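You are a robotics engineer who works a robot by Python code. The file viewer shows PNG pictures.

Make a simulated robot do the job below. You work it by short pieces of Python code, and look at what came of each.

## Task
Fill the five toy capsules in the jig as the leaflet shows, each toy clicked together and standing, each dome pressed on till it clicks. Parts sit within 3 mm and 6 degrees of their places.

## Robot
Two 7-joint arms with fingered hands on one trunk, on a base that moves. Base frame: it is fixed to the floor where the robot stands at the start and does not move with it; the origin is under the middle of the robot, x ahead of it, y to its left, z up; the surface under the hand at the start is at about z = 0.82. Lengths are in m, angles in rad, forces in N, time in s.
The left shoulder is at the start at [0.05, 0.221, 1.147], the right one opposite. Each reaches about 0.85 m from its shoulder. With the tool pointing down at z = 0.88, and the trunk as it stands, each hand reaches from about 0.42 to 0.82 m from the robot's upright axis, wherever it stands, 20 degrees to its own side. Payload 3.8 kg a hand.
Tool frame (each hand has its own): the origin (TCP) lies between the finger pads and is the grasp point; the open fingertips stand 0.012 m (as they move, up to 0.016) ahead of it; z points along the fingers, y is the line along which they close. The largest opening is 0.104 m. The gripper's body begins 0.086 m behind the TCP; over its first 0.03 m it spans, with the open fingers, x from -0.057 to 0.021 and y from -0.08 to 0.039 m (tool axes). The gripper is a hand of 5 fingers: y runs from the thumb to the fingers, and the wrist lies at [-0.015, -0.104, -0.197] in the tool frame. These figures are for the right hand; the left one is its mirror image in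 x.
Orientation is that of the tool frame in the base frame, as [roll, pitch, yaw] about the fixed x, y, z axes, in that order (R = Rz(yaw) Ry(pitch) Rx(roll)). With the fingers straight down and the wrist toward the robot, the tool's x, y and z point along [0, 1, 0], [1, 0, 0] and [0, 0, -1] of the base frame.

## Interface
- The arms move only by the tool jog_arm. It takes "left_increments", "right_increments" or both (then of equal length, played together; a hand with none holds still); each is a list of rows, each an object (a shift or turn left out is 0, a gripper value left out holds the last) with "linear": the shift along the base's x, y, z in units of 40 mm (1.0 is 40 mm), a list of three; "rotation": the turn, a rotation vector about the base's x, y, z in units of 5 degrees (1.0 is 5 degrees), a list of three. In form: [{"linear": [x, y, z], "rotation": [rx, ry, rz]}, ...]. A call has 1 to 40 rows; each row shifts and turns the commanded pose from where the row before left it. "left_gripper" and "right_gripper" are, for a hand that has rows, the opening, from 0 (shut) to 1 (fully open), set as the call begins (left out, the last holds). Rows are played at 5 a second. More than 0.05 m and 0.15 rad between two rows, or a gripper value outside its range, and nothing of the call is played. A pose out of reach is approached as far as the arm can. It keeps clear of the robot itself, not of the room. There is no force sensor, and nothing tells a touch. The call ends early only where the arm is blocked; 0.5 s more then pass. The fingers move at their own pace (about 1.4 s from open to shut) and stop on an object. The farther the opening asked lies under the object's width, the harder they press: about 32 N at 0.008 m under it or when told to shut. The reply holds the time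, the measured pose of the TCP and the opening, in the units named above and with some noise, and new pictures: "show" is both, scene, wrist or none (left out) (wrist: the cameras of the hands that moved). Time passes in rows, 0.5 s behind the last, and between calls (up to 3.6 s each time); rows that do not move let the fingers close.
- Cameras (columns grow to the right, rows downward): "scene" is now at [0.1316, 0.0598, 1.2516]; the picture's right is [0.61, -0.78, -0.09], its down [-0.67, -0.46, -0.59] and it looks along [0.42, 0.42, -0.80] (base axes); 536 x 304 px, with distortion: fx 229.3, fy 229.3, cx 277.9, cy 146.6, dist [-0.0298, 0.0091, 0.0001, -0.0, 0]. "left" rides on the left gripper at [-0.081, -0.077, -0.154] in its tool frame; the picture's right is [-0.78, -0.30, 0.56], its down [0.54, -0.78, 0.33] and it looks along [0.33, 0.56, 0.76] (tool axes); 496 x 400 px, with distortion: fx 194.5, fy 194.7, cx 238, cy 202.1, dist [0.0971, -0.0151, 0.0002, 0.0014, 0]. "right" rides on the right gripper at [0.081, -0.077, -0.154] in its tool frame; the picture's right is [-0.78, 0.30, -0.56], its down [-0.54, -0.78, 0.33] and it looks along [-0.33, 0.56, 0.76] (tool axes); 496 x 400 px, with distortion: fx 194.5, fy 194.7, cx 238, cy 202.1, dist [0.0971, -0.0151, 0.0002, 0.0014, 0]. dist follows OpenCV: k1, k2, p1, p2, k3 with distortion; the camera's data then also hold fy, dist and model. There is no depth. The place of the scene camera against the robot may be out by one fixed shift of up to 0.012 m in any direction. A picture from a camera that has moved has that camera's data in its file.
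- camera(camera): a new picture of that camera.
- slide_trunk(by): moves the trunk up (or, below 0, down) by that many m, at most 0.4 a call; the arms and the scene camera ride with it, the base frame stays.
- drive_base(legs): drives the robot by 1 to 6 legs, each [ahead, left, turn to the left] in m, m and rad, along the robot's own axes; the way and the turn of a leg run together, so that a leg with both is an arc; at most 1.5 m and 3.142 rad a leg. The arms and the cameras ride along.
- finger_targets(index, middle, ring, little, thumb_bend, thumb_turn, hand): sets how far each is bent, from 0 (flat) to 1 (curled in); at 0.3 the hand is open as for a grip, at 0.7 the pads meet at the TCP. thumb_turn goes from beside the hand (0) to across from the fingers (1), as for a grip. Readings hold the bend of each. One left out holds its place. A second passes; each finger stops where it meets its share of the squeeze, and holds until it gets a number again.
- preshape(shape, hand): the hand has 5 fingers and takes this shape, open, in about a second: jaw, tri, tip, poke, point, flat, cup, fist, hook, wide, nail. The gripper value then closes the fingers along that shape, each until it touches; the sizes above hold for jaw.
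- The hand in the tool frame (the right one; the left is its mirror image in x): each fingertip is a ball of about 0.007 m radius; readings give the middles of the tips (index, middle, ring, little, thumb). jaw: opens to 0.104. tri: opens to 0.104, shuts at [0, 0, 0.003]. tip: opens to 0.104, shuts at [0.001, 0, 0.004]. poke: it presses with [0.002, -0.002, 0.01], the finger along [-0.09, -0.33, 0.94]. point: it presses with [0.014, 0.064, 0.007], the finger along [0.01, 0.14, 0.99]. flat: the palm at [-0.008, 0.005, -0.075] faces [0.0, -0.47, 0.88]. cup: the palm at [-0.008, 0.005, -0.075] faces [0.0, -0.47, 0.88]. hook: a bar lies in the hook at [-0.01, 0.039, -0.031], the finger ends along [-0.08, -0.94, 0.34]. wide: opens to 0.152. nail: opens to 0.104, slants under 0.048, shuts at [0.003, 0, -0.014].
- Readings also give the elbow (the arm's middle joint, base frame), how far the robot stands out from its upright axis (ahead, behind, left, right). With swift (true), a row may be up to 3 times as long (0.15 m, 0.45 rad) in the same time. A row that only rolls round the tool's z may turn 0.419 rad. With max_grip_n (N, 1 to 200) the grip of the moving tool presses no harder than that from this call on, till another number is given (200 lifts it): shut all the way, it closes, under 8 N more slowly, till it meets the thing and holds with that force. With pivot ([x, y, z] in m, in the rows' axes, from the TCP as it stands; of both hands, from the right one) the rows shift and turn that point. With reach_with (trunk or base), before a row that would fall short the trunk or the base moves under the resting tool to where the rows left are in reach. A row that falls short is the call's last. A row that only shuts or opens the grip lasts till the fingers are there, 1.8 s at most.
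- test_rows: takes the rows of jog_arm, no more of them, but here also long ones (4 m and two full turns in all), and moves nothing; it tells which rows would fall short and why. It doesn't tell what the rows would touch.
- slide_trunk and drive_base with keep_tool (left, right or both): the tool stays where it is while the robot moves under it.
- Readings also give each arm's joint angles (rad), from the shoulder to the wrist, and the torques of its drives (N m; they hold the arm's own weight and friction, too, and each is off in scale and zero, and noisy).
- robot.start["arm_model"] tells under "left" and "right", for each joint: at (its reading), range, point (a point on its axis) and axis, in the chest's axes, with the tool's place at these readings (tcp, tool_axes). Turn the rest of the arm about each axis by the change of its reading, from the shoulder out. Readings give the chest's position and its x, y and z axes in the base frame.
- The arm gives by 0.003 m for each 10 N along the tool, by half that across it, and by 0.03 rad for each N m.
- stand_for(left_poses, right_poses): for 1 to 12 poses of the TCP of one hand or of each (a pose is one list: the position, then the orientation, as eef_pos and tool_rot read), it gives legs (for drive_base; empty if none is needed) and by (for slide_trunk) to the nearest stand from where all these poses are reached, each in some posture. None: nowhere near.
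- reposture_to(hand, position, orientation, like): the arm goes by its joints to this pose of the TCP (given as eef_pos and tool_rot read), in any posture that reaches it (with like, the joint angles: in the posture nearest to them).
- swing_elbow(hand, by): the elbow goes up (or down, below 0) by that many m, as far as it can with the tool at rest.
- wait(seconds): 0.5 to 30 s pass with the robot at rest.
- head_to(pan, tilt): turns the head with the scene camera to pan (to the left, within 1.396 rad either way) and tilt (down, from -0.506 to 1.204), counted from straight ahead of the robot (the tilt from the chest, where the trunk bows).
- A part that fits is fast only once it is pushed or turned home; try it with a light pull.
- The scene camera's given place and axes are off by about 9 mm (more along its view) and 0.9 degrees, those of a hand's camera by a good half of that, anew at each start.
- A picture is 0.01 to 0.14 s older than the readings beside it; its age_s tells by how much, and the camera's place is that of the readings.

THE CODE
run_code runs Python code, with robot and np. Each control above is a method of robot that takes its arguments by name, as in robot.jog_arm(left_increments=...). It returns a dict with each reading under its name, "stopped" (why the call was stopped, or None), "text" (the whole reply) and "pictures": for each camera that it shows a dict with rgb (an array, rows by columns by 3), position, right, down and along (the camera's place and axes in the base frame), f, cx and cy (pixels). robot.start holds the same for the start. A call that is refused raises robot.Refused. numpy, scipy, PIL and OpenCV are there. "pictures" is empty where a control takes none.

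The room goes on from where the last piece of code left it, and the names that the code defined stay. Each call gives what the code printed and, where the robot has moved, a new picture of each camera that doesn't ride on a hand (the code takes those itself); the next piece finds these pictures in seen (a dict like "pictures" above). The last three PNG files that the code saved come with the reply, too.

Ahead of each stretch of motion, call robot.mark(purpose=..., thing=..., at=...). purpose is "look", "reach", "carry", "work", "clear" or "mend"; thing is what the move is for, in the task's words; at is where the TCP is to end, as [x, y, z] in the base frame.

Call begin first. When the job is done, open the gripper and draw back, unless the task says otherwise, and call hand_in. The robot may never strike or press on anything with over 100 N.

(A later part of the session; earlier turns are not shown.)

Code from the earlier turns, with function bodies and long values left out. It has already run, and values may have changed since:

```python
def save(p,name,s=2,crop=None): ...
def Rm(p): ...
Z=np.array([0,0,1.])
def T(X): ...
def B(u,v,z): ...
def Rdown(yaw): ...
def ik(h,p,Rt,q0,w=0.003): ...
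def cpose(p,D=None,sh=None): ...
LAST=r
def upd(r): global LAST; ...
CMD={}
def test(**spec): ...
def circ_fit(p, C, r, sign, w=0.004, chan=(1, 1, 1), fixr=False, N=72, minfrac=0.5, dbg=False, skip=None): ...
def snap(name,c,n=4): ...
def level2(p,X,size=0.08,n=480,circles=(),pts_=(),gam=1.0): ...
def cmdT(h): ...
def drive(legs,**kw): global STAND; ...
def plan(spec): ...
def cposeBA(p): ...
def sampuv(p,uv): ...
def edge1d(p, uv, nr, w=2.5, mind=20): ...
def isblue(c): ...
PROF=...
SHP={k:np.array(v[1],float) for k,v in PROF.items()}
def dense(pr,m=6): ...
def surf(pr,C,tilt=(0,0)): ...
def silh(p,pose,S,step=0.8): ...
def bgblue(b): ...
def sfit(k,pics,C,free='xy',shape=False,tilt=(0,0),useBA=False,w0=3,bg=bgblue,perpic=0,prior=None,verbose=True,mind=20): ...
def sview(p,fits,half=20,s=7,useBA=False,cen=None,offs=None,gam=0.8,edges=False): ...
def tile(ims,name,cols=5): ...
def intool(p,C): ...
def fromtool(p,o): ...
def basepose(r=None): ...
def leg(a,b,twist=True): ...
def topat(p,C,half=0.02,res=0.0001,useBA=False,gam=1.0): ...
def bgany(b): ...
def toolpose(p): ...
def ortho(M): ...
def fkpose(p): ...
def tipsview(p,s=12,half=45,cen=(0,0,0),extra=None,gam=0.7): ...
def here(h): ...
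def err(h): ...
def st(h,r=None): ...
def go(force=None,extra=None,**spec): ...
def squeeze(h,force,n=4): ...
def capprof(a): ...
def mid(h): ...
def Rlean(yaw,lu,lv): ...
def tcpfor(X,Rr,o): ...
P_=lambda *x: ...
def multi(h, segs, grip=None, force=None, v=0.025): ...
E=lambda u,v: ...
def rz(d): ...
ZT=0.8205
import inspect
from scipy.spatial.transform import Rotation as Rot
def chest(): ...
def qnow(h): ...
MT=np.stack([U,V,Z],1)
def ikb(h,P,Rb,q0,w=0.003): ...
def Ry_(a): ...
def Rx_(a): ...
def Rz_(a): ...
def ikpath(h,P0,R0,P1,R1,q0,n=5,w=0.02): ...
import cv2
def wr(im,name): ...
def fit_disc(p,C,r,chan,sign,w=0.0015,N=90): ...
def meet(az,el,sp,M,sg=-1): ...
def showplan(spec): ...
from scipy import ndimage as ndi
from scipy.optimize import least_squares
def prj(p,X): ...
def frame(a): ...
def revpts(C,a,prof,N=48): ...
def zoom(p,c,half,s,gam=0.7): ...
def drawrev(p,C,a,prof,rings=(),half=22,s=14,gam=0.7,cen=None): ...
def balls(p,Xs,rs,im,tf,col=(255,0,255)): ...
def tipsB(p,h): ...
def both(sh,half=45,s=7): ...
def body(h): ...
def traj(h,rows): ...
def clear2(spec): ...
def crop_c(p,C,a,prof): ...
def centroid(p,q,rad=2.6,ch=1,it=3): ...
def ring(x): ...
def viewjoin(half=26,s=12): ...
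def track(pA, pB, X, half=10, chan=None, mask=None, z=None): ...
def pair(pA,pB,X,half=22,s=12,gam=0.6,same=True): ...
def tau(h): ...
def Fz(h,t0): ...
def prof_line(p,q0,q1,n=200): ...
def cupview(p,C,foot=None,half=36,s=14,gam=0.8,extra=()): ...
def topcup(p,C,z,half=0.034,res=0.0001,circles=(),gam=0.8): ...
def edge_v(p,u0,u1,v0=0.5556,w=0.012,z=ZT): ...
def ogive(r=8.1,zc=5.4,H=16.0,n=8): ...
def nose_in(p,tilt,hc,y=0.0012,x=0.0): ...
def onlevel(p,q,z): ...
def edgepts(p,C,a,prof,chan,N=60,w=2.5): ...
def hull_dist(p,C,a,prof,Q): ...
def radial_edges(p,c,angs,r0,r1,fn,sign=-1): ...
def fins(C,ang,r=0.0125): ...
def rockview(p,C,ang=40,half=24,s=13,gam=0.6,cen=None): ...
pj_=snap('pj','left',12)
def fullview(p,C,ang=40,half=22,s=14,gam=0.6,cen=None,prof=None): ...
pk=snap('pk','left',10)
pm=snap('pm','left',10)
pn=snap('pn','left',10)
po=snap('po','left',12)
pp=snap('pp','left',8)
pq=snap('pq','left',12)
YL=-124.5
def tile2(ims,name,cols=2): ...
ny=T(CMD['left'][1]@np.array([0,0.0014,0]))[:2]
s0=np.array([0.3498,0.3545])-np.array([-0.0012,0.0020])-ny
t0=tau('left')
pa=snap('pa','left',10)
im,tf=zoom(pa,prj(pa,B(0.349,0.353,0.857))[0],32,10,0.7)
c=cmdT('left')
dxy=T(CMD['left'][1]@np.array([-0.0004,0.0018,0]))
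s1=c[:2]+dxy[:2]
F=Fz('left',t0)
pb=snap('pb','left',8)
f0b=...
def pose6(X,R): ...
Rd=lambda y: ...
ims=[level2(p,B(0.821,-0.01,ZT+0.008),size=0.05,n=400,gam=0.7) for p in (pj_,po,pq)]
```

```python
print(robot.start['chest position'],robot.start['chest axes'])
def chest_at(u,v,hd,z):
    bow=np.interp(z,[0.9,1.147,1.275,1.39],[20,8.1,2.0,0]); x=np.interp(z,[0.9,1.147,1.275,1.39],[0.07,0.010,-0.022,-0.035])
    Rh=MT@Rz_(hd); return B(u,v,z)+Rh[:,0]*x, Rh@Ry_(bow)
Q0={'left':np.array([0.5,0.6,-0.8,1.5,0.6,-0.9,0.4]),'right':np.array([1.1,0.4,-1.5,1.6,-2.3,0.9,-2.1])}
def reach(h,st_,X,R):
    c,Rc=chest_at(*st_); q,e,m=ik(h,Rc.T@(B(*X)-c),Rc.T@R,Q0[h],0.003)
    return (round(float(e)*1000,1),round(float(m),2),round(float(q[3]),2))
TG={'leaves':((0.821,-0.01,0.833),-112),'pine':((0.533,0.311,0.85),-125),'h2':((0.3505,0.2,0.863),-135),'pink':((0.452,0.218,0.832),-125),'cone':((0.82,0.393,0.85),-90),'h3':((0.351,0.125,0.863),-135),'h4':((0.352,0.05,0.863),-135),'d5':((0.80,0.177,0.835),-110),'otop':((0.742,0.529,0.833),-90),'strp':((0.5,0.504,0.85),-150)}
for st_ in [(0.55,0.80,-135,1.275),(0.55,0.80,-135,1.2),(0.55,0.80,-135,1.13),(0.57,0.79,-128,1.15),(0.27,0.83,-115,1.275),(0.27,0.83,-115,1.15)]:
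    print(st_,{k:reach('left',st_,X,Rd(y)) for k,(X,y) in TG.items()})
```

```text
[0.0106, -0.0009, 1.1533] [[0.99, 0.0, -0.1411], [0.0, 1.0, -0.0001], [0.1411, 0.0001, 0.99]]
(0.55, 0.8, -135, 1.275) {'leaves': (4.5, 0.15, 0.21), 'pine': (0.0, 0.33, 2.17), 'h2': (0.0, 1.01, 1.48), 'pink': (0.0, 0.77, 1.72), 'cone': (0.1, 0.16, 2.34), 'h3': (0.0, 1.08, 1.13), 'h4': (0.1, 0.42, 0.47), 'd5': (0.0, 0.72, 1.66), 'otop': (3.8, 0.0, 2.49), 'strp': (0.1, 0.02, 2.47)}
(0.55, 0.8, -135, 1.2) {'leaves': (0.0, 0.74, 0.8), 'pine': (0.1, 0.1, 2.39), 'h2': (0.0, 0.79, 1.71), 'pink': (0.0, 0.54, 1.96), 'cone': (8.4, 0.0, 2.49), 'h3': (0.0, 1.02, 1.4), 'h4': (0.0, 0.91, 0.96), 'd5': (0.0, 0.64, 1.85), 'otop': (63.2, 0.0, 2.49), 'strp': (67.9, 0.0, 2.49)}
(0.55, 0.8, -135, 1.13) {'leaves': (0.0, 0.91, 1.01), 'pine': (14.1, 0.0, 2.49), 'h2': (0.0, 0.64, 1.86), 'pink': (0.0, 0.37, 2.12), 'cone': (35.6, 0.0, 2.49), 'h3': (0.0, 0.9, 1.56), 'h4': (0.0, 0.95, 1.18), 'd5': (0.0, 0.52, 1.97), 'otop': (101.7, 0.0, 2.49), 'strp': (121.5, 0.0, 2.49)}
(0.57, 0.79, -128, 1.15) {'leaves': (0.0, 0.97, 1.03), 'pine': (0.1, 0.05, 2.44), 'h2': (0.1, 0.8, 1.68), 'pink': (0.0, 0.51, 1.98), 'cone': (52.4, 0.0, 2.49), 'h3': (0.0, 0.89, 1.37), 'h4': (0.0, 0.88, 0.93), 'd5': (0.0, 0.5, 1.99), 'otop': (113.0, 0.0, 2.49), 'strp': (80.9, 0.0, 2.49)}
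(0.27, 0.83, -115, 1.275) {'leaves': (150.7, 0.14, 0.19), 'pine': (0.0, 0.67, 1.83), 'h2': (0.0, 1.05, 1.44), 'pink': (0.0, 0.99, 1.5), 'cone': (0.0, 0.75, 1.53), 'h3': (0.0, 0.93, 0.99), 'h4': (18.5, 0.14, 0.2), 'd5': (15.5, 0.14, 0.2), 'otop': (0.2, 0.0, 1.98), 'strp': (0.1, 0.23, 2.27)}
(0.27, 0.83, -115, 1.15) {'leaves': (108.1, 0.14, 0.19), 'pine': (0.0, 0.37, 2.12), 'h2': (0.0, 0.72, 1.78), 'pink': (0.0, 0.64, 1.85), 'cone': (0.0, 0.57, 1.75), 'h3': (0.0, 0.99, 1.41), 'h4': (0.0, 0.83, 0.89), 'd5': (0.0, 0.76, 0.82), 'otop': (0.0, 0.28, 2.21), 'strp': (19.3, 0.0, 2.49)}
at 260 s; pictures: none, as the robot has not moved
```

```python
# leaflet as a point cloud (table frame)
_t=np.linspace(0,1,30); _v=np.linspace(-0.138,0.285,44)
LEAF=[(0.553+0.15*t,v,0.8205+0.275*t) for t in _t for v in _v]
for v in (0.19,-0.05):
    LEAF+=[((1-t)*(0.553+0.182*s)+t*0.70,v,0.8205+0.27*t) for t in _t for s in np.linspace(0,1,12)]
LEAF=np.array([B(*x) for x in LEAF])
def clearL(spec,h='left'):
    pl_=plan({k:dict(v) for k,v in spec.items()}); A,ra=body(h); out=[]
    for p,Rr in traj(h,pl_[h][0]):
        D=np.linalg.norm((p+A@Rr.T)[:,None]-LEAF[None],axis=2)-ra[:,None]; out.append(int(D.min()*1000))
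    print('leaflet clearance mm',out)
robot.mark(purpose='reach',thing='green leaves',at=B(0.821,-0.01,0.834).tolist())
spec=dict(left=dict(wps=[(0.48,0.40,0.915),(0.75,0.41,0.92),(0.82,0.28,0.915)],yaw=-112,v=0.04,blend=0.05,grip=0.32))
test(**spec); clearL(spec)
go(**spec)
lg=leg(basepose(),(0.55,0.80,-135)); print(lg)
```

```text
16 rows: ['every row is in reach']
leaflet clearance mm [199, 191, 175, 151, 129, 105, 81, 63, 55, 58, 73, 92, 95, 96, 94, 86, 85]
left T [0.8204 0.2827 0.9146] yaw -111.8 tilt [0.01 0.18] w 0.032 q [0.745, 1.077, -0.74, 1.073, 1.543, -0.843, -0.529] t 264.2 ('err', array([ 0.4,  2.7, -0.4]))
[0.015069780974383176, 0.18190181458385457, -0.658194490192345]
at 264 s; pictures: scene
```

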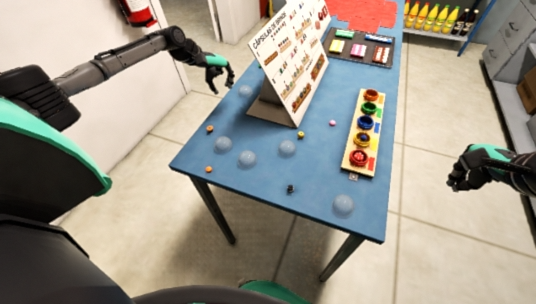

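```python
drive([lg],keep_tool='left')
print(LAST['stopped'],basepose(),LAST['chest position'],LAST['stands out'])
```

```text
base T [0.5498 0.802  0.    ] heading -135.5 [0.517, 0.365, 0.627, 0.529]
left T [0.8185 0.2815 0.9136] yaw -112.3 tilt [-0.09  0.08] w 0.032 q [0.375, 2.225, -1.587, 2.124, 2.046, 0.307, -0.11] t 270.0 
right T [0.0982 0.588  0.9694] yaw -122.7 tilt [-0.24 -0.11] w 0.0 q [1.283, 1.072, -1.538, 2.075, -2.367, 1.014, -2.15] t 270.0 
None [   0.5498    0.802  -135.5045] [0.2747, 0.9531, 1.2752] [0.517, 0.365, 0.627, 0.529]
at 270 s; pictures: scene
```

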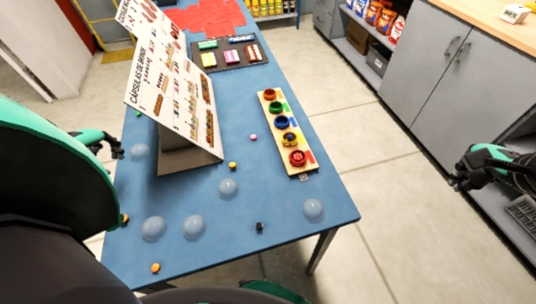

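```python
print(T(np.array(LAST['left_elbow'])))
CMD['left']=(here('left')[0],Rd(-112))
spec=dict(left=dict(wps=[(0.822,0.15,0.905),(0.821,-0.01,0.865),(0.821,-0.01,0.833)],yaw=-112,v=0.035))
test(**spec); clearL(spec)
pl_=plan({k:dict(v) for k,v in spec.items()}); print(robot.test_rows(left_increments=pl_['left'][0])['text'])
pl=snap('pl','left',8); save(pl,'a.png',2)
```

```text
[0.9051 0.4875 1.419 ]
12 rows: ['left hand would fall short: row 12 (row 12: joint 5 at its end (1 is at the shoulder); short by 0.01 m and 0.0 rad; the last pose is in reach with the trunk moved by -0.15 m; with reach_with the robot looks for a place from which the rows are in reach)']
leaflet clearance mm [84, 80, 72, 56, 51, 53, 48, 40, 47, 65, 64, 61, 60]
left hand would fall short: row 12 (row 12: joint 5 at its end (1 is at the shoulder); short by 0.01 m and 0.0 rad; the last pose is in reach with the trunk moved by -0.15 m; with reach_with the robot looks for a place from which the rows are in reach)
left fingertips at the last pose, as now bent (base frame): [[0.772, 0.229, 0.83], [0.79, 0.229, 0.83], [0.808, 0.258, 0.889], [0.819, 0.259, 0.896], [0.784, 0.277, 0.831]]
at 270 s; pictures: scene, a.png
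```

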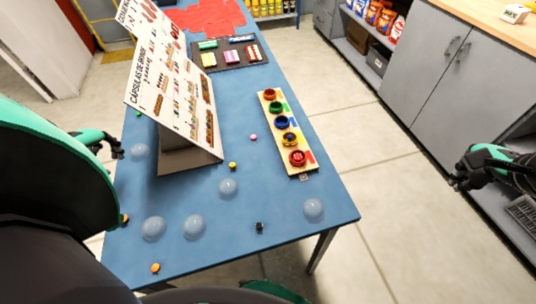

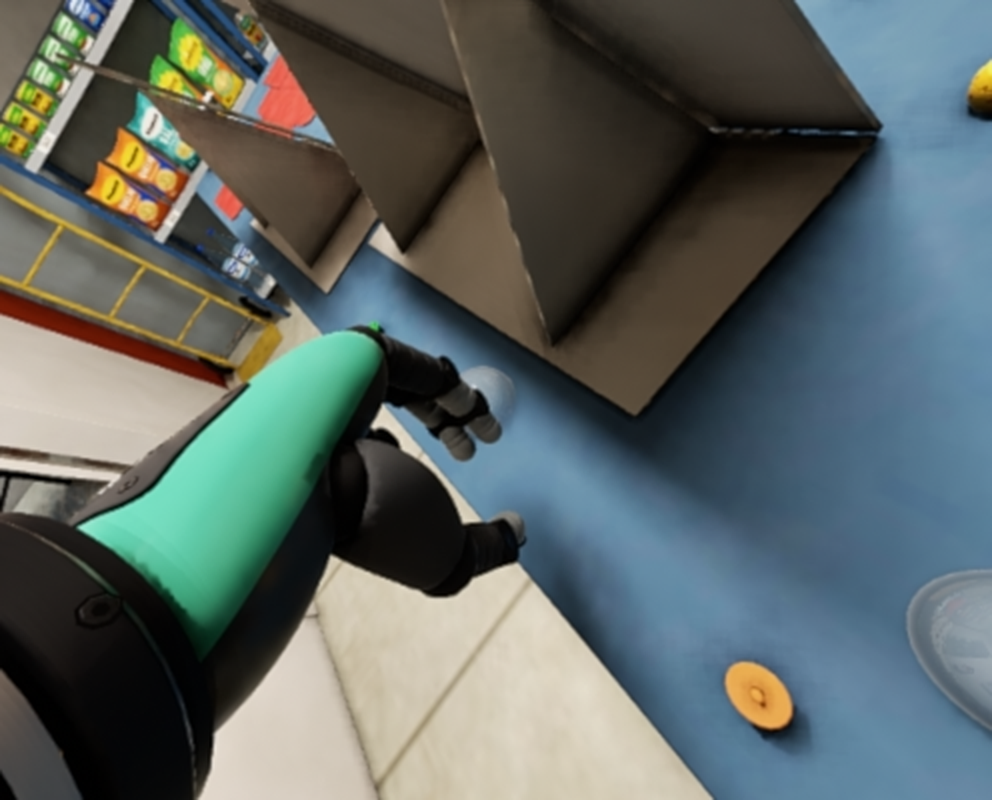

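```python
r=upd(robot.slide_trunk(by=-0.05,keep_tool='left')); print(r['stopped'] if r else None); CMD.clear(); st('left'); st('right')
print(T(np.array(LAST['left_elbow'])),LAST['chest position'])
CMD['left']=(here('left')[0],Rd(-112))
test(**spec)
```

```text
None
left T [0.8195 0.2825 0.9158] yaw -112.2 tilt [0.03 0.14] w 0.032 q [0.602, 2.419, -1.632, 2.208, 1.768, 0.126, 0.11] t 271.5 
right T [0.0978 0.5878 0.9206] yaw -122.7 tilt [-0.34 -0.06] w 0.0 q [1.052, 1.072, -1.248, 2.117, -2.41, 1.103, -2.229] t 271.5 
[0.9072 0.5425 1.3921] [0.2697, 0.9434, 1.2241]
12 rows: ['every row is in reach']
at 272 s; pictures: scene
```

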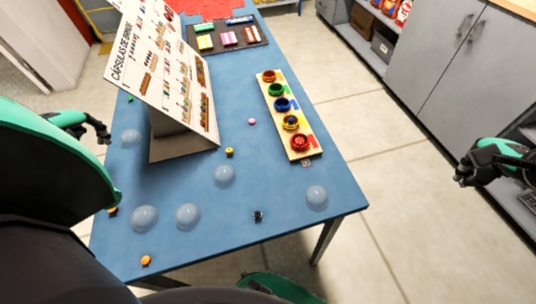

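```python
def longtest(h,seq,start=None):
    p,R0=CMD[h] if start is None else start; rows=[]; A,ra=body(h); cl=[]
    for X,y in seq:
        P=B(*X); R1=Rd(y) if np.isscalar(y) else y; rv=Rot.from_matrix(R1@R0.T).as_rotvec()
        rows.append(dict(linear=((P-p)/0.04).tolist(),rotation=(np.degrees(rv)/5).tolist()))
        cl.append(min(int((np.linalg.norm((p+(P-p)*t+A@(Rot.from_rotvec(rv*t).as_matrix()@R0).T)[:,None]-LEAF[None],axis=2)-ra[:,None]).min()*1000) for t in np.linspace(0,1,7)))
        p,R0=P,R1
    print(robot.test_rows(**{h+'_increments':rows})['text'].split('\n')[0]); print('leaflet',cl)
longtest('left',[((0.822,0.15,0.90),-112),((0.821,-0.01,0.833),-112),((0.823,0.10,0.88),-115),((0.825,0.28,0.885),-140),((0.78,0.37,0.885),-165),((0.66,0.375,0.885),-170),((0.57,0.36,0.885),-160),((0.533,0.311,0.845),-150),((0.45,0.26,0.89),-145),((0.3505,0.2,0.865),-140)])
```

```text
every row is in reach
leaflet [53, 39, 44, 47, 78, 32, 23, 10, 10, 87]
at 272 s; pictures: scene
```

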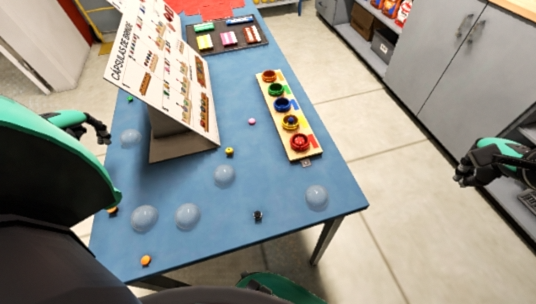

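```python
YL=-112
go(left=dict(wps=[(0.823,0.15,0.90),(0.821,0.01,0.878),(0.8205,-0.011,0.864)],yaw=YL,v=0.035,grip=0.29))
print(T(np.array(LAST['left_elbow'])))
pl=snap('pl','left',12); save(pl,'b.png',2)
tile2([tipsview(pl,s=10,half=30,cen=(0,0,0.025),gam=0.6),level2(pl,B(0.821,-0.01,ZT+0.008),size=0.05,n=600,gam=0.7)],'a.png',2)
```

```text
left T [ 0.8208 -0.0103  0.8645] yaw -112.2 tilt [-0.13  0.23] w 0.0302 q [1.192, 1.447, -1.737, 0.737, 2.468, -0.576, -0.716] t 274.1 ('err', array([0.3, 0.7, 0.5]))
[0.8441 0.3796 1.189 ]
at 274 s; pictures: scene, b.png, a.png
```

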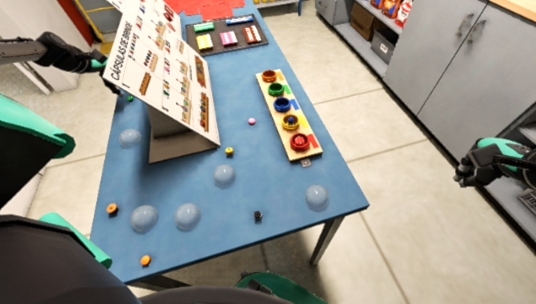

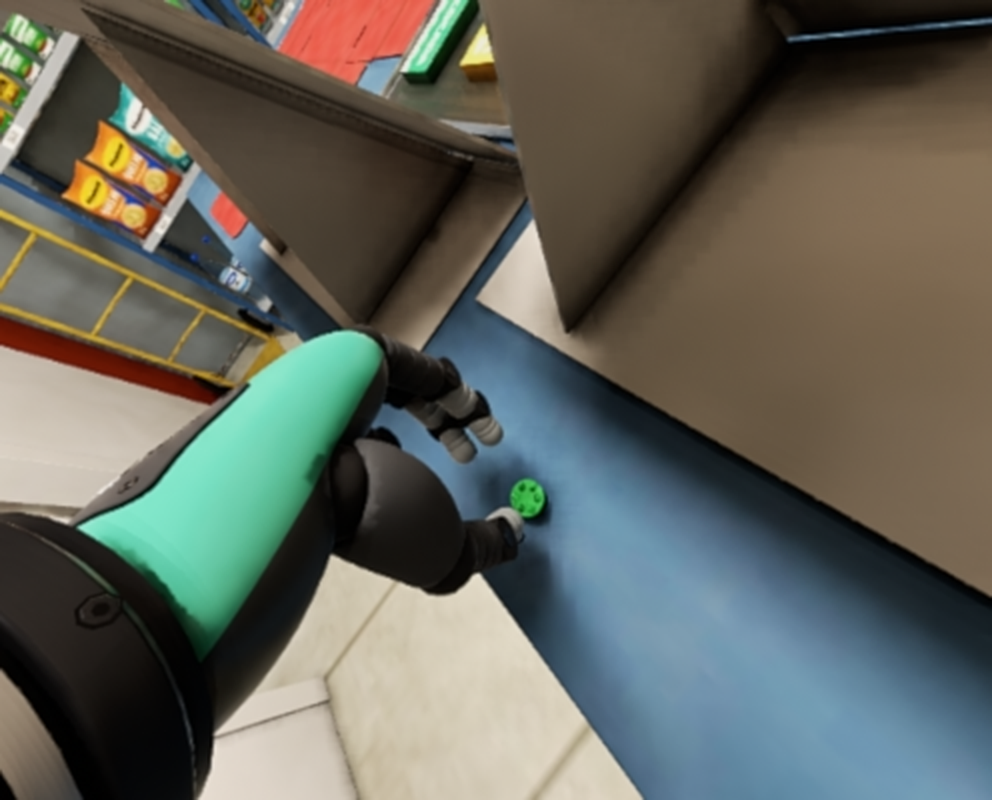

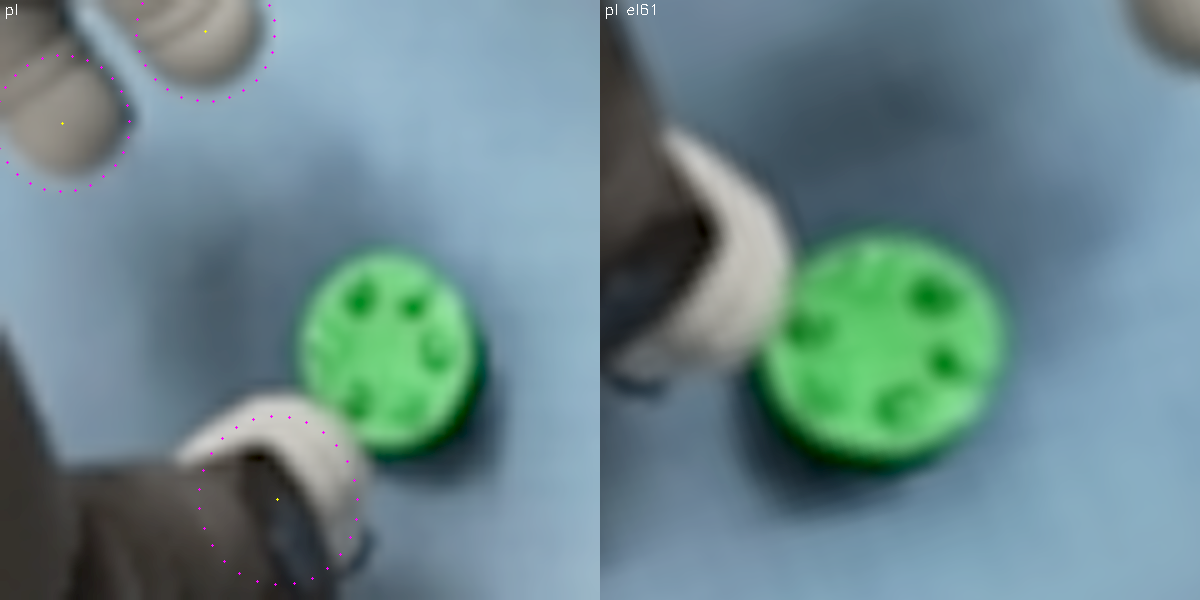

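```python
X=B(0.821,-0.01,ZT+0.008)
L=[]
for p in (pk,pm,pn,po,pp,pq):
    im=level2(p,X,size=0.04,n=400,gam=1.0).astype(float); g=np.clip(im[...,1]-im[...,2],0,None); g[:30]=0
    cy,cx=ndi.center_of_mass(g**2); L.append(ndi.shift(im,(160-cy,200-cx,0),order=1,mode='nearest'))
    o=cpose(p)[0]-X; print(np.degrees(np.arctan2(o[2],np.hypot(*o[:2]))).round(1),end=' ')
A=np.mean(L,0); Sh=np.clip(A+1.2*(A-ndi.gaussian_filter(A,(14,14,0))),0,255)
g1=(255*(A/255)**0.6).astype(np.uint8); g2=(255*(Sh/255)**0.6).astype(np.uint8)
for g in (g1,g2):
    for k in range(0,400,50): g[k,:8]=255; g[:8,k]=255
tile([cv2.resize(x,(600,600)) for x in (g1,g2)],'a.png',2)
for z in (0.009,0.011,0.013):
    f_=circ_fit(pl,B(0.8195,-0.0105,ZT+z),0.0098,-1,w=0.004,chan=(-0.3,1,-0.7),minfrac=0.3); print(z,T(f_[0]),np.round(f_[1:],5),intool(pl,f_[0]))
```

```text
28.4 27.7 27.7 27.0 27.0 28.0 0.009 [ 0.8203 -0.0049  0.8295] [0.0098 0.0003 0.9444] [-0.0023 -0.0047  0.035 ]
0.011 [ 0.8199 -0.004   0.8315] [0.0097 0.0003 0.9444] [-0.0031 -0.0054  0.033 ]
0.013 [ 0.8194 -0.003   0.8335] [0.0096 0.0003 0.9444] [-0.0039 -0.0061  0.031 ]
at 274 s; pictures: a.png
```

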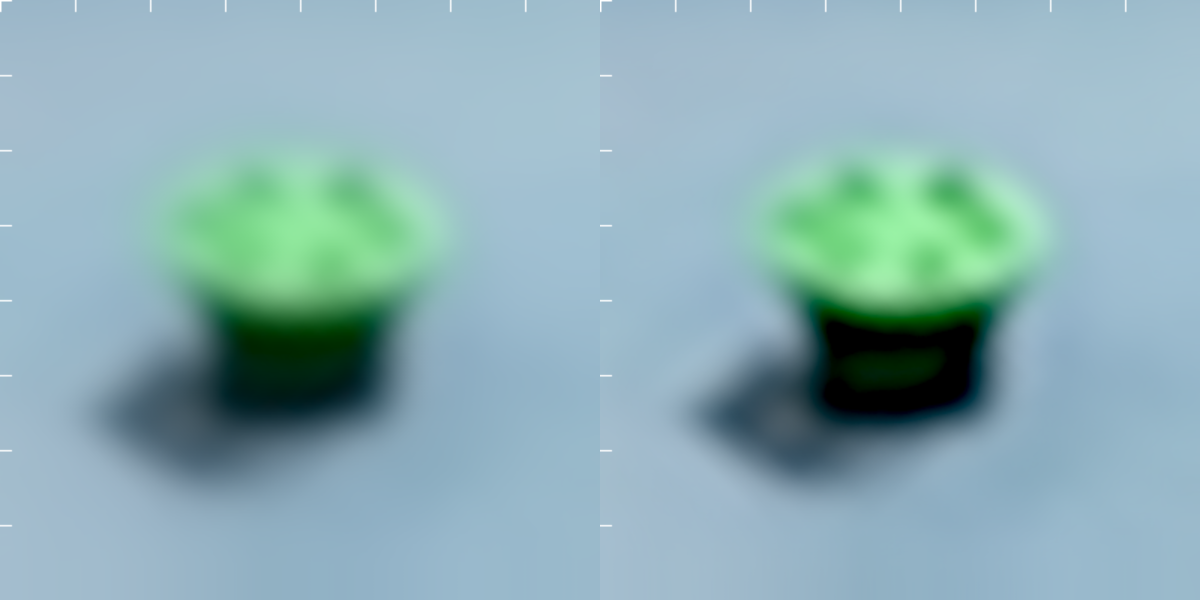

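```python
c=cmdT('left'); dxy=T(CMD['left'][1]@np.array([-0.003,-0.0060,0]))
go(left=dict(wps=[(c[0]+dxy[0],c[1]+dxy[1],0.852),(c[0]+dxy[0],c[1]+dxy[1],0.8365)],yaw=YL,v=0.01,blend=0.006))
t0=tau('left'); pa0=snap('pa0','left',6)
go(left=dict(wps=[(c[0]+dxy[0],c[1]+dxy[1],0.8332)],yaw=YL,v=0.003))
print(Fz('left',t0),tau('left')-t0)
pa=snap('pa','left',10)
for p in (pa0,pa):
    f_=circ_fit(p,fromtool(p,np.array([0,0,T(toolpose(p)[0])[2]-ZT-0.0108])),0.0098,-1,w=0.004,chan=(-0.3,1,-0.7),minfrac=0.3); print(T(f_[0]),np.round(f_[1:],5),intool(p,f_[0]))
tile2([tipsview(p,s=11,half=28,cen=(0,0,0.004),gam=0.6) for p in (pa0,pa)],'a.png',2)
```

```text
left T [ 0.8206 -0.0044  0.8348] yaw -112.2 tilt [-0.13  0.13] w 0.0302 q [1.094, 1.417, -1.726, 0.724, 2.594, -0.52, -0.796] t 275.4 ('err', array([ 0.7, -0.1, -1.7]))
left T [ 0.8201 -0.0055  0.8322] yaw -112.2 tilt [-0.11  0.07] w 0.0302 q [1.082, 1.405, -1.721, 0.709, 2.613, -0.52, -0.81] t 276.4 ('err', array([ 0.1, -1.1, -1. ]))
1.8 [-0.69 -0.56 -1.03 -0.39 -0.1  -0.18 -0.11]
[ 0.82   -0.003   0.8313] [0.0098 0.0003 0.9306] [-0.0011 -0.001   0.0035]
[ 0.8192 -0.0045  0.8313] [0.0099 0.0003 0.9306] [-0.0012 -0.0006  0.0009]
at 276 s; pictures: scene, a.png
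```

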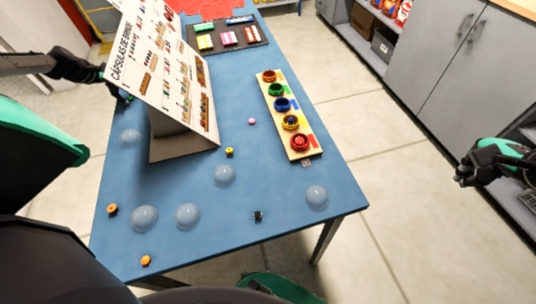

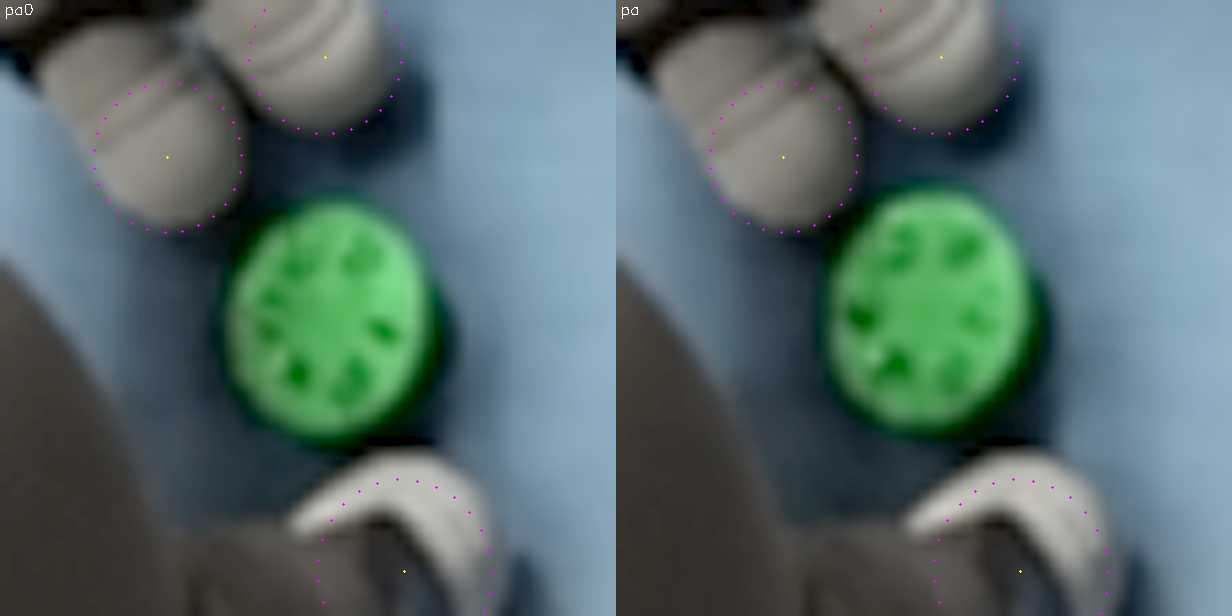

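```python
c=cmdT('left')
go(left=dict(wps=[(c[0],c[1],c[2]+0.0007)],yaw=YL,v=0.002,grip=0.0),force=1.5)
squeeze('left',1.5,3) if False else None
print(LAST['left_grip_width'],LAST['left_fingertips'])
pb=snap('pb','left',8)
wr(tipsview(pb,s=11,half=28,cen=(0,0,0.004),gam=0.6),'a.png')
```

```text
left T [ 0.8202 -0.0054  0.8326] yaw -112.2 tilt [-0.08  0.13] w 0.014 q [1.084, 1.408, -1.721, 0.712, 2.606, -0.522, -0.805] t 277.1 ('err', array([ 0.2, -1.1, -1.3]))
0.014 [[-0.0098, 0.0122, 0.0039], [0.0089, 0.0124, 0.0042], [0.0251, -0.0077, -0.055], [0.0364, -0.0081, -0.0609], [0.0, -0.0158, 0.0035]]
at 277 s; pictures: scene, a.png
```

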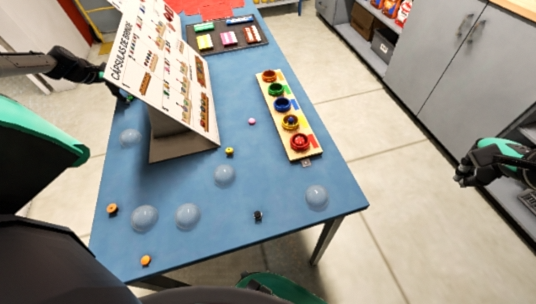

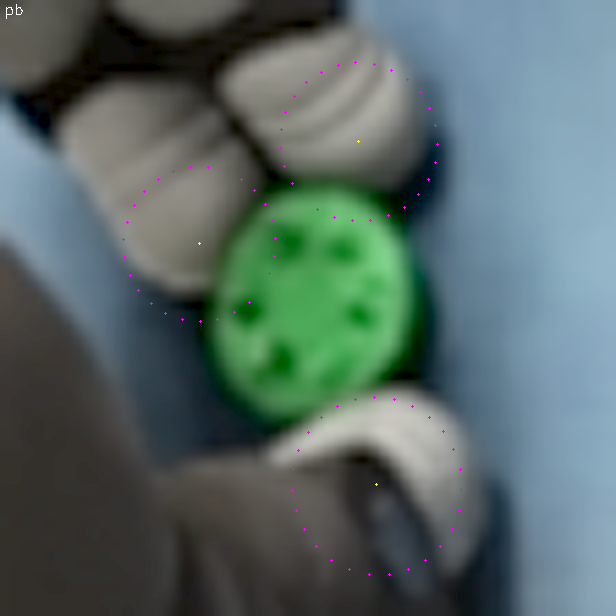

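```python
robot.mark(purpose='carry',thing='green leaves onto the pineapple',at=B(0.533,0.311,0.852).tolist())
c=cmdT('left')
go(left=dict(wps=[(c[0],c[1],0.842),(0.818,0.05,0.846)],yaw=YL,v=0.01,blend=0.006))
print(LAST['left_grip_width'],LAST['left_fingertips'])
pc=snap('pc','left',10)
tile2([tipsview(p,s=11,half=28,cen=(0,0,0.004),gam=0.6) for p in (pb,pc)],'a.png',2)
```

```text
left T [0.8188 0.049  0.8458] yaw -112.2 tilt [-0.12  0.04] w 0.0107 q [1.105, 1.677, -1.723, 1.173, 2.307, -0.361, -0.525] t 279.3 ('err', array([ 0.8, -1. , -0.2]))
0.0107 [[-0.009, 0.0096, 0.0041], [0.0092, 0.0116, 0.0046], [0.0251, -0.0071, -0.0578], [0.036, -0.0082, -0.0637], [0.0, -0.0158, 0.0035]]
at 279 s; pictures: scene, a.png
```

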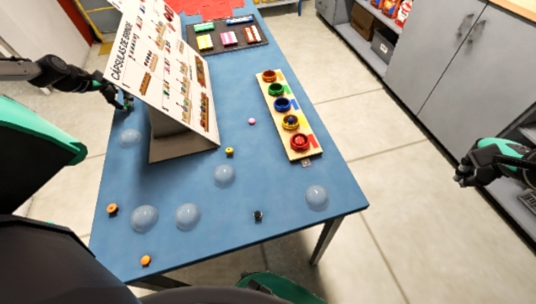

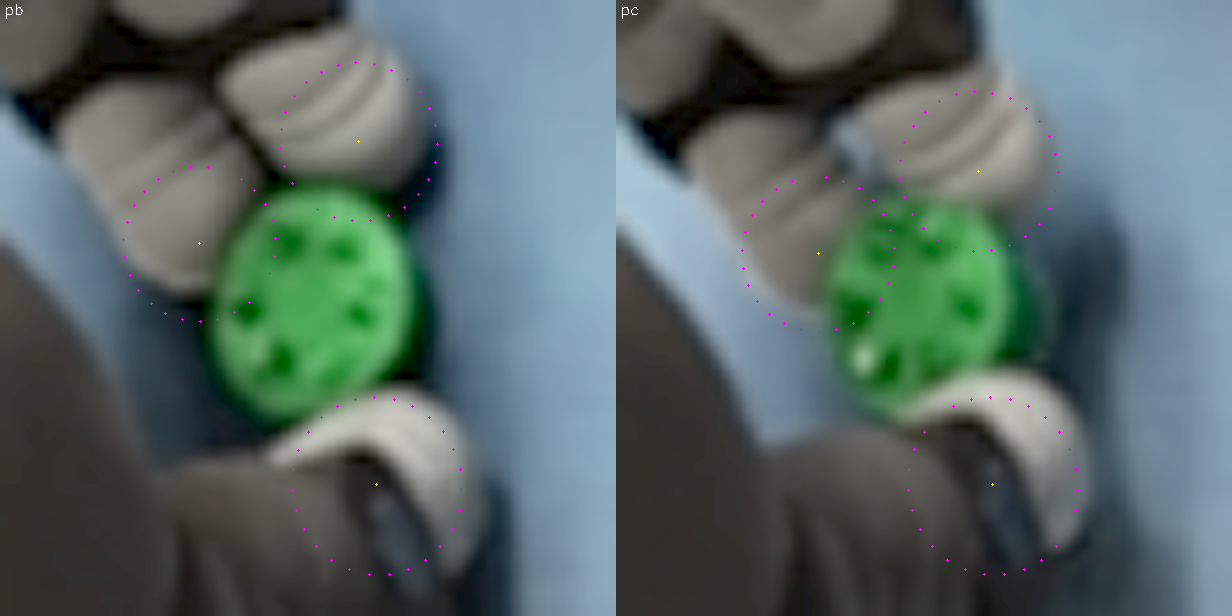

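```python
pc=snap('pc','left',20)
LEAFP=[(0.006,0),(0.006,0.005),(0.0099,0.0105),(0.0099,0.0110)]
def leaf_in(p,x):
    t,Rr=toolpose(p); a=Rr@np.array([np.tan(np.radians(x[3])),np.tan(np.radians(x[4])),-1]); a/=np.linalg.norm(a)
    return t+Rr@(np.array(x[:3])/1000)-a*0.0108,a
cenL=prj(pc,fromtool(pc,np.array([0,0,0.002])))[0]
ims=[]
for p in (pa,pb,pc):
    im,tf=zoom(p,cenL,17,18,0.55); ims.append(im)
tile(ims,'a.png',3)
```

```text
at 279 s; pictures: a.png
```

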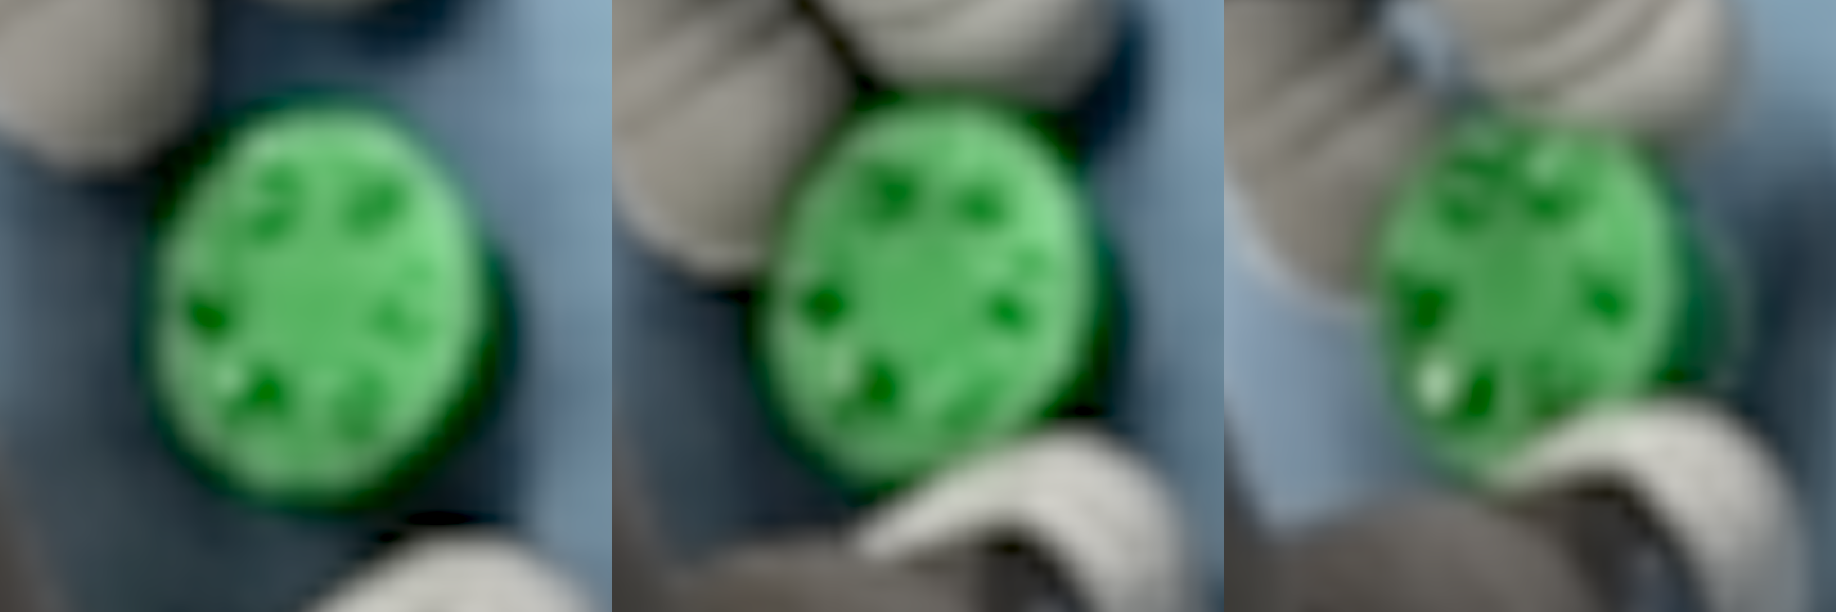

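```python
def tocrop(q,off): return cenL+(np.array(q,float)-np.array([off+306,306]))/18
def ring_dist(p,C,a,r,z,Q): return hull_dist(p,C,a,[(r,z)],Q)
def fit_leaf(p,Qr,Qs,x0,zprior,sz=1.5):
    def res_(x):
        C,a=leaf_in(p,x)
        return np.r_[ring_dist(p,C,a,0.0099,0.0108,Qr)/0.25,ring_dist(p,C,a,0.006,0,Qs)/0.35,(x[2]-zprior)/sz]
    s=least_squares(res_,x0,x_scale=[1,1,1,5,5],diff_step=None,method='trf',jac='3-point'); return s
grn=lambda I:I[:,1]
ca=tocrop((318,300),0); Qa=radial_edges(pa,ca,np.arange(0,360,15),7,13,grn,-1)
cc=tocrop((1525,297),1224)
Qc=np.r_[radial_edges(pc,cc,np.arange(-50,41,10),6,10,lambda I:I[:,0]+I[:,1],-1),radial_edges(pc,cc,np.arange(105,241,12),6,12,lambda I:I[:,1]-0.5*I[:,0]-0.5*I[:,2],-1)]
Qsa=np.array([tocrop(q,0) for q in [(516,320),(505,385)]]); Qsc=np.array([tocrop(q,1224) for q in [(1738,315),(1722,245),(1730,370)]])
ims=[]
for p,Qr,Qs in ((pa,Qa,Qsa),(pc,Qc,Qsc)):
    s_=fit_leaf(p,Qr,Qs,[0,0,2,0.1,0.1],2.0); print(s_.x.round(1),round(s_.cost,1))
    C,a=leaf_in(p,s_.x); print(intool(p,C))
    im=drawrev(p,C,a,LEAFP,rings=[(0.0099,0.0108),(0.006,0)],half=17,s=18,gam=0.55,cen=cenL)
    for x in (Qr-cenL+17)*18: cv2.circle(im,tuple(np.round(x).astype(int).tolist()),2,(255,0,0),-1)
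    ims.append(im)
xleaf=s_.x.copy()
tile(ims,'a.png',2)
```

```text
[ 0.1  0.7  3.2  0.9 -0.4] 4.6
[-0.0001  0.0008  0.014 ]
[-0.3  0.7  0.8  7.   0.4] 12.6
[-0.0016  0.0006  0.0115]
at 279 s; pictures: a.png
```

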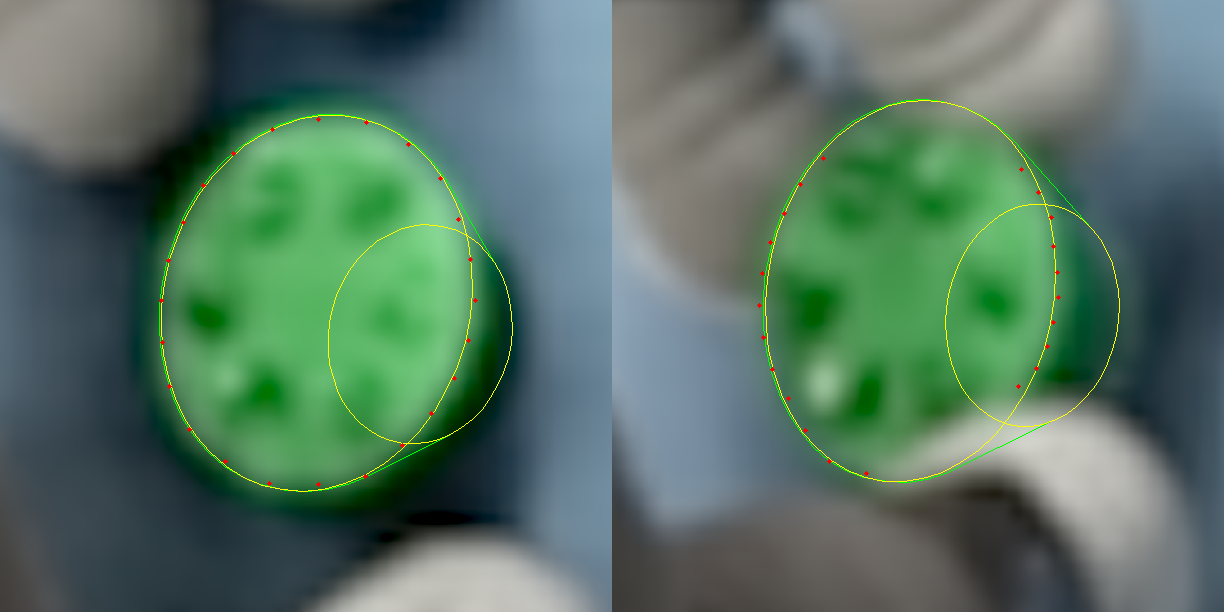

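```python
A,ra=body('left')
for y in (-80,-95,-110,-125,-140,-155,-170):
    P=B(0.533,0.311,0.843); D=np.linalg.norm((P+A@Rd(y).T)[:,None]-LEAF[None],axis=2)-ra[:,None]
    print(y,int(D.min()*1000),int(D.min(1).argmin()),end=' | ')
    longtest('left',[((0.823,0.12,0.88),-115),((0.825,0.28,0.88),-140),((0.78,0.375,0.88),-165),((0.66,0.385,0.88),-170),((0.56,0.37,0.88),(y-170)/2),((0.533,0.311,0.875),y),((0.533,0.311,0.84),y)])
```

```text
-80 2 4 | left hand would fall short: row 5, 6 (row 5: joint 4 at its end (1 is at the shoulder); short by 0.047 m and 0.367 rad; another posture of the arm reaches the last pose; with reach_with the robot looks for a place from which the rows are in reach)
leaflet [38, 53, 78, 42, 29, 17, 1]
-95 6 4 | left hand would fall short: row 5, 6 (row 5: joint 4 at its end (1 is at the shoulder); short by 0.035 m and 0.244 rad; another posture of the arm reaches the last pose; with reach_with the robot looks for a place from which the rows are in reach)
leaflet [38, 53, 78, 42, 30, 21, 5]
-110 11 4 | every row is in reach
leaflet [38, 53, 78, 42, 31, 26, 10]
-125 15 6 | every row is in reach
leaflet [38, 53, 78, 42, 32, 28, 13]
-140 11 6 | every row is in reach
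leaflet [38, 53, 78, 42, 33, 25, 9]
-155 9 6 | every row is in reach
leaflet [38, 53, 78, 42, 33, 23, 7]
-170 -7 8 | every row is in reach
leaflet [38, 53, 78, 42, 31, 4, -8]
at 279 s; pictures: scene
```

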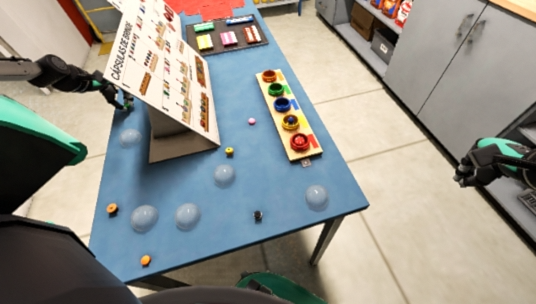

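```python
RP=Rd(-125)@Ry_(6)
segs=[([(0.821,0.10,0.876),(0.825,0.20,0.88)],-125),([(0.825,0.29,0.88),(0.78,0.378,0.88)],-165),([(0.66,0.39,0.88),(0.57,0.378,0.88)],-152),([(0.54,0.345,0.879),(0.533,0.313,0.875)],RP)]
multi('left',segs,v=0.03)
print(LAST['left_grip_width'],LAST['left_fingertips'])
pf=snap('pf','left',16); save(pf,'b.png',2)
tile2([tipsview(pf,s=8,half=38,cen=(0,0,0.02),gam=0.6),zoom(pf,cenL,17,18,0.55)[0]],'a.png',2)
```

```text
left T [0.5314 0.311  0.8742] yaw -125.3 tilt [ 4.93 -3.42] w 0.0107 q [1.712, 1.656, -2.211, 2.386, 0.424, -1.011, 1.285] t 285.1 ('err', array([-1.6, -2. , -0.8]))
0.0107 [[-0.009, 0.0096, 0.0041], [0.0092, 0.0116, 0.0046], [0.0251, -0.0071, -0.0578], [0.036, -0.0082, -0.0637], [-0.0003, -0.0142, 0.0035]]
at 285 s; pictures: scene, b.png, a.png
```

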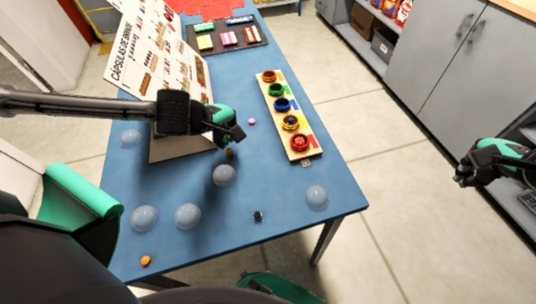

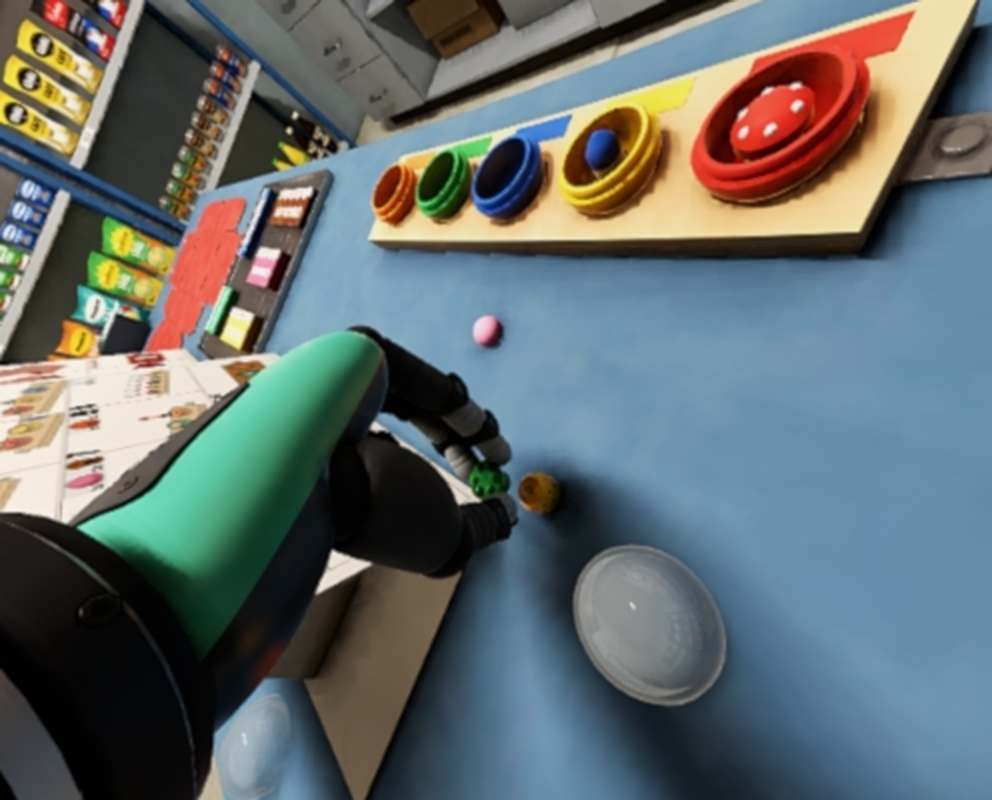

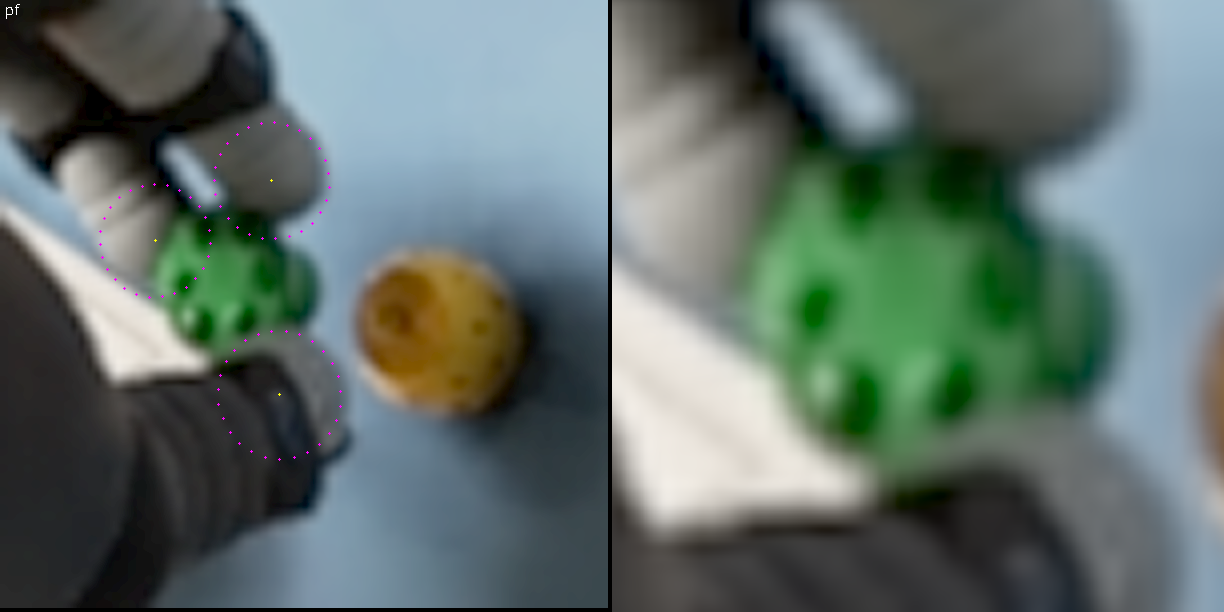

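```python
PINEP=[(r/1000,z/1000) for r,z in np.array(PROF['pine'][0](SHP['pine'])).tolist()]; print(np.round(np.array(PINEP)*1000,1).tolist())
c0=prj(pf,fromtool(pf,np.array([0,0,0.02])))[0]
qt=c0+(np.array([402,320])-304)/8
for z in (0.016,0.018,0.020): print(z,T(onlevel(pf,qt,ZT+z)))
Cp=onlevel(pf,qt,ZT+0.018)-Z*0.018
Fp=sfit('pine',[pf],Cp,bg=bgany)
tile2([drawrev(pf,Fp['C'],Z,PINEP,rings=[PINEP[-1]],half=15,s=20,gam=0.55),level2(pf,Cp+Z*0.009,size=0.04,n=600,gam=0.55)],'a.png',2)
```

```text
[[7.5, 0.0], [9.5, 3.5], [10.6, 7.8], [10.6, 11.4], [9.5, 16.1], [7.3, 19.6]]
0.016 [0.5316 0.3129 0.8365]
0.018 [0.5313 0.3141 0.8385]
0.02 [0.5309 0.3153 0.8405]
pine T [0.5311 0.3143 0.8205] tilt [0. 0.] sd [0.08 0.12 0.   0.   0.  ] shape [ 7.5 10.6  7.3 19.6] [('pf', np.float64(0.76), 0.17, 0.34)]
at 285 s; pictures: a.png
```

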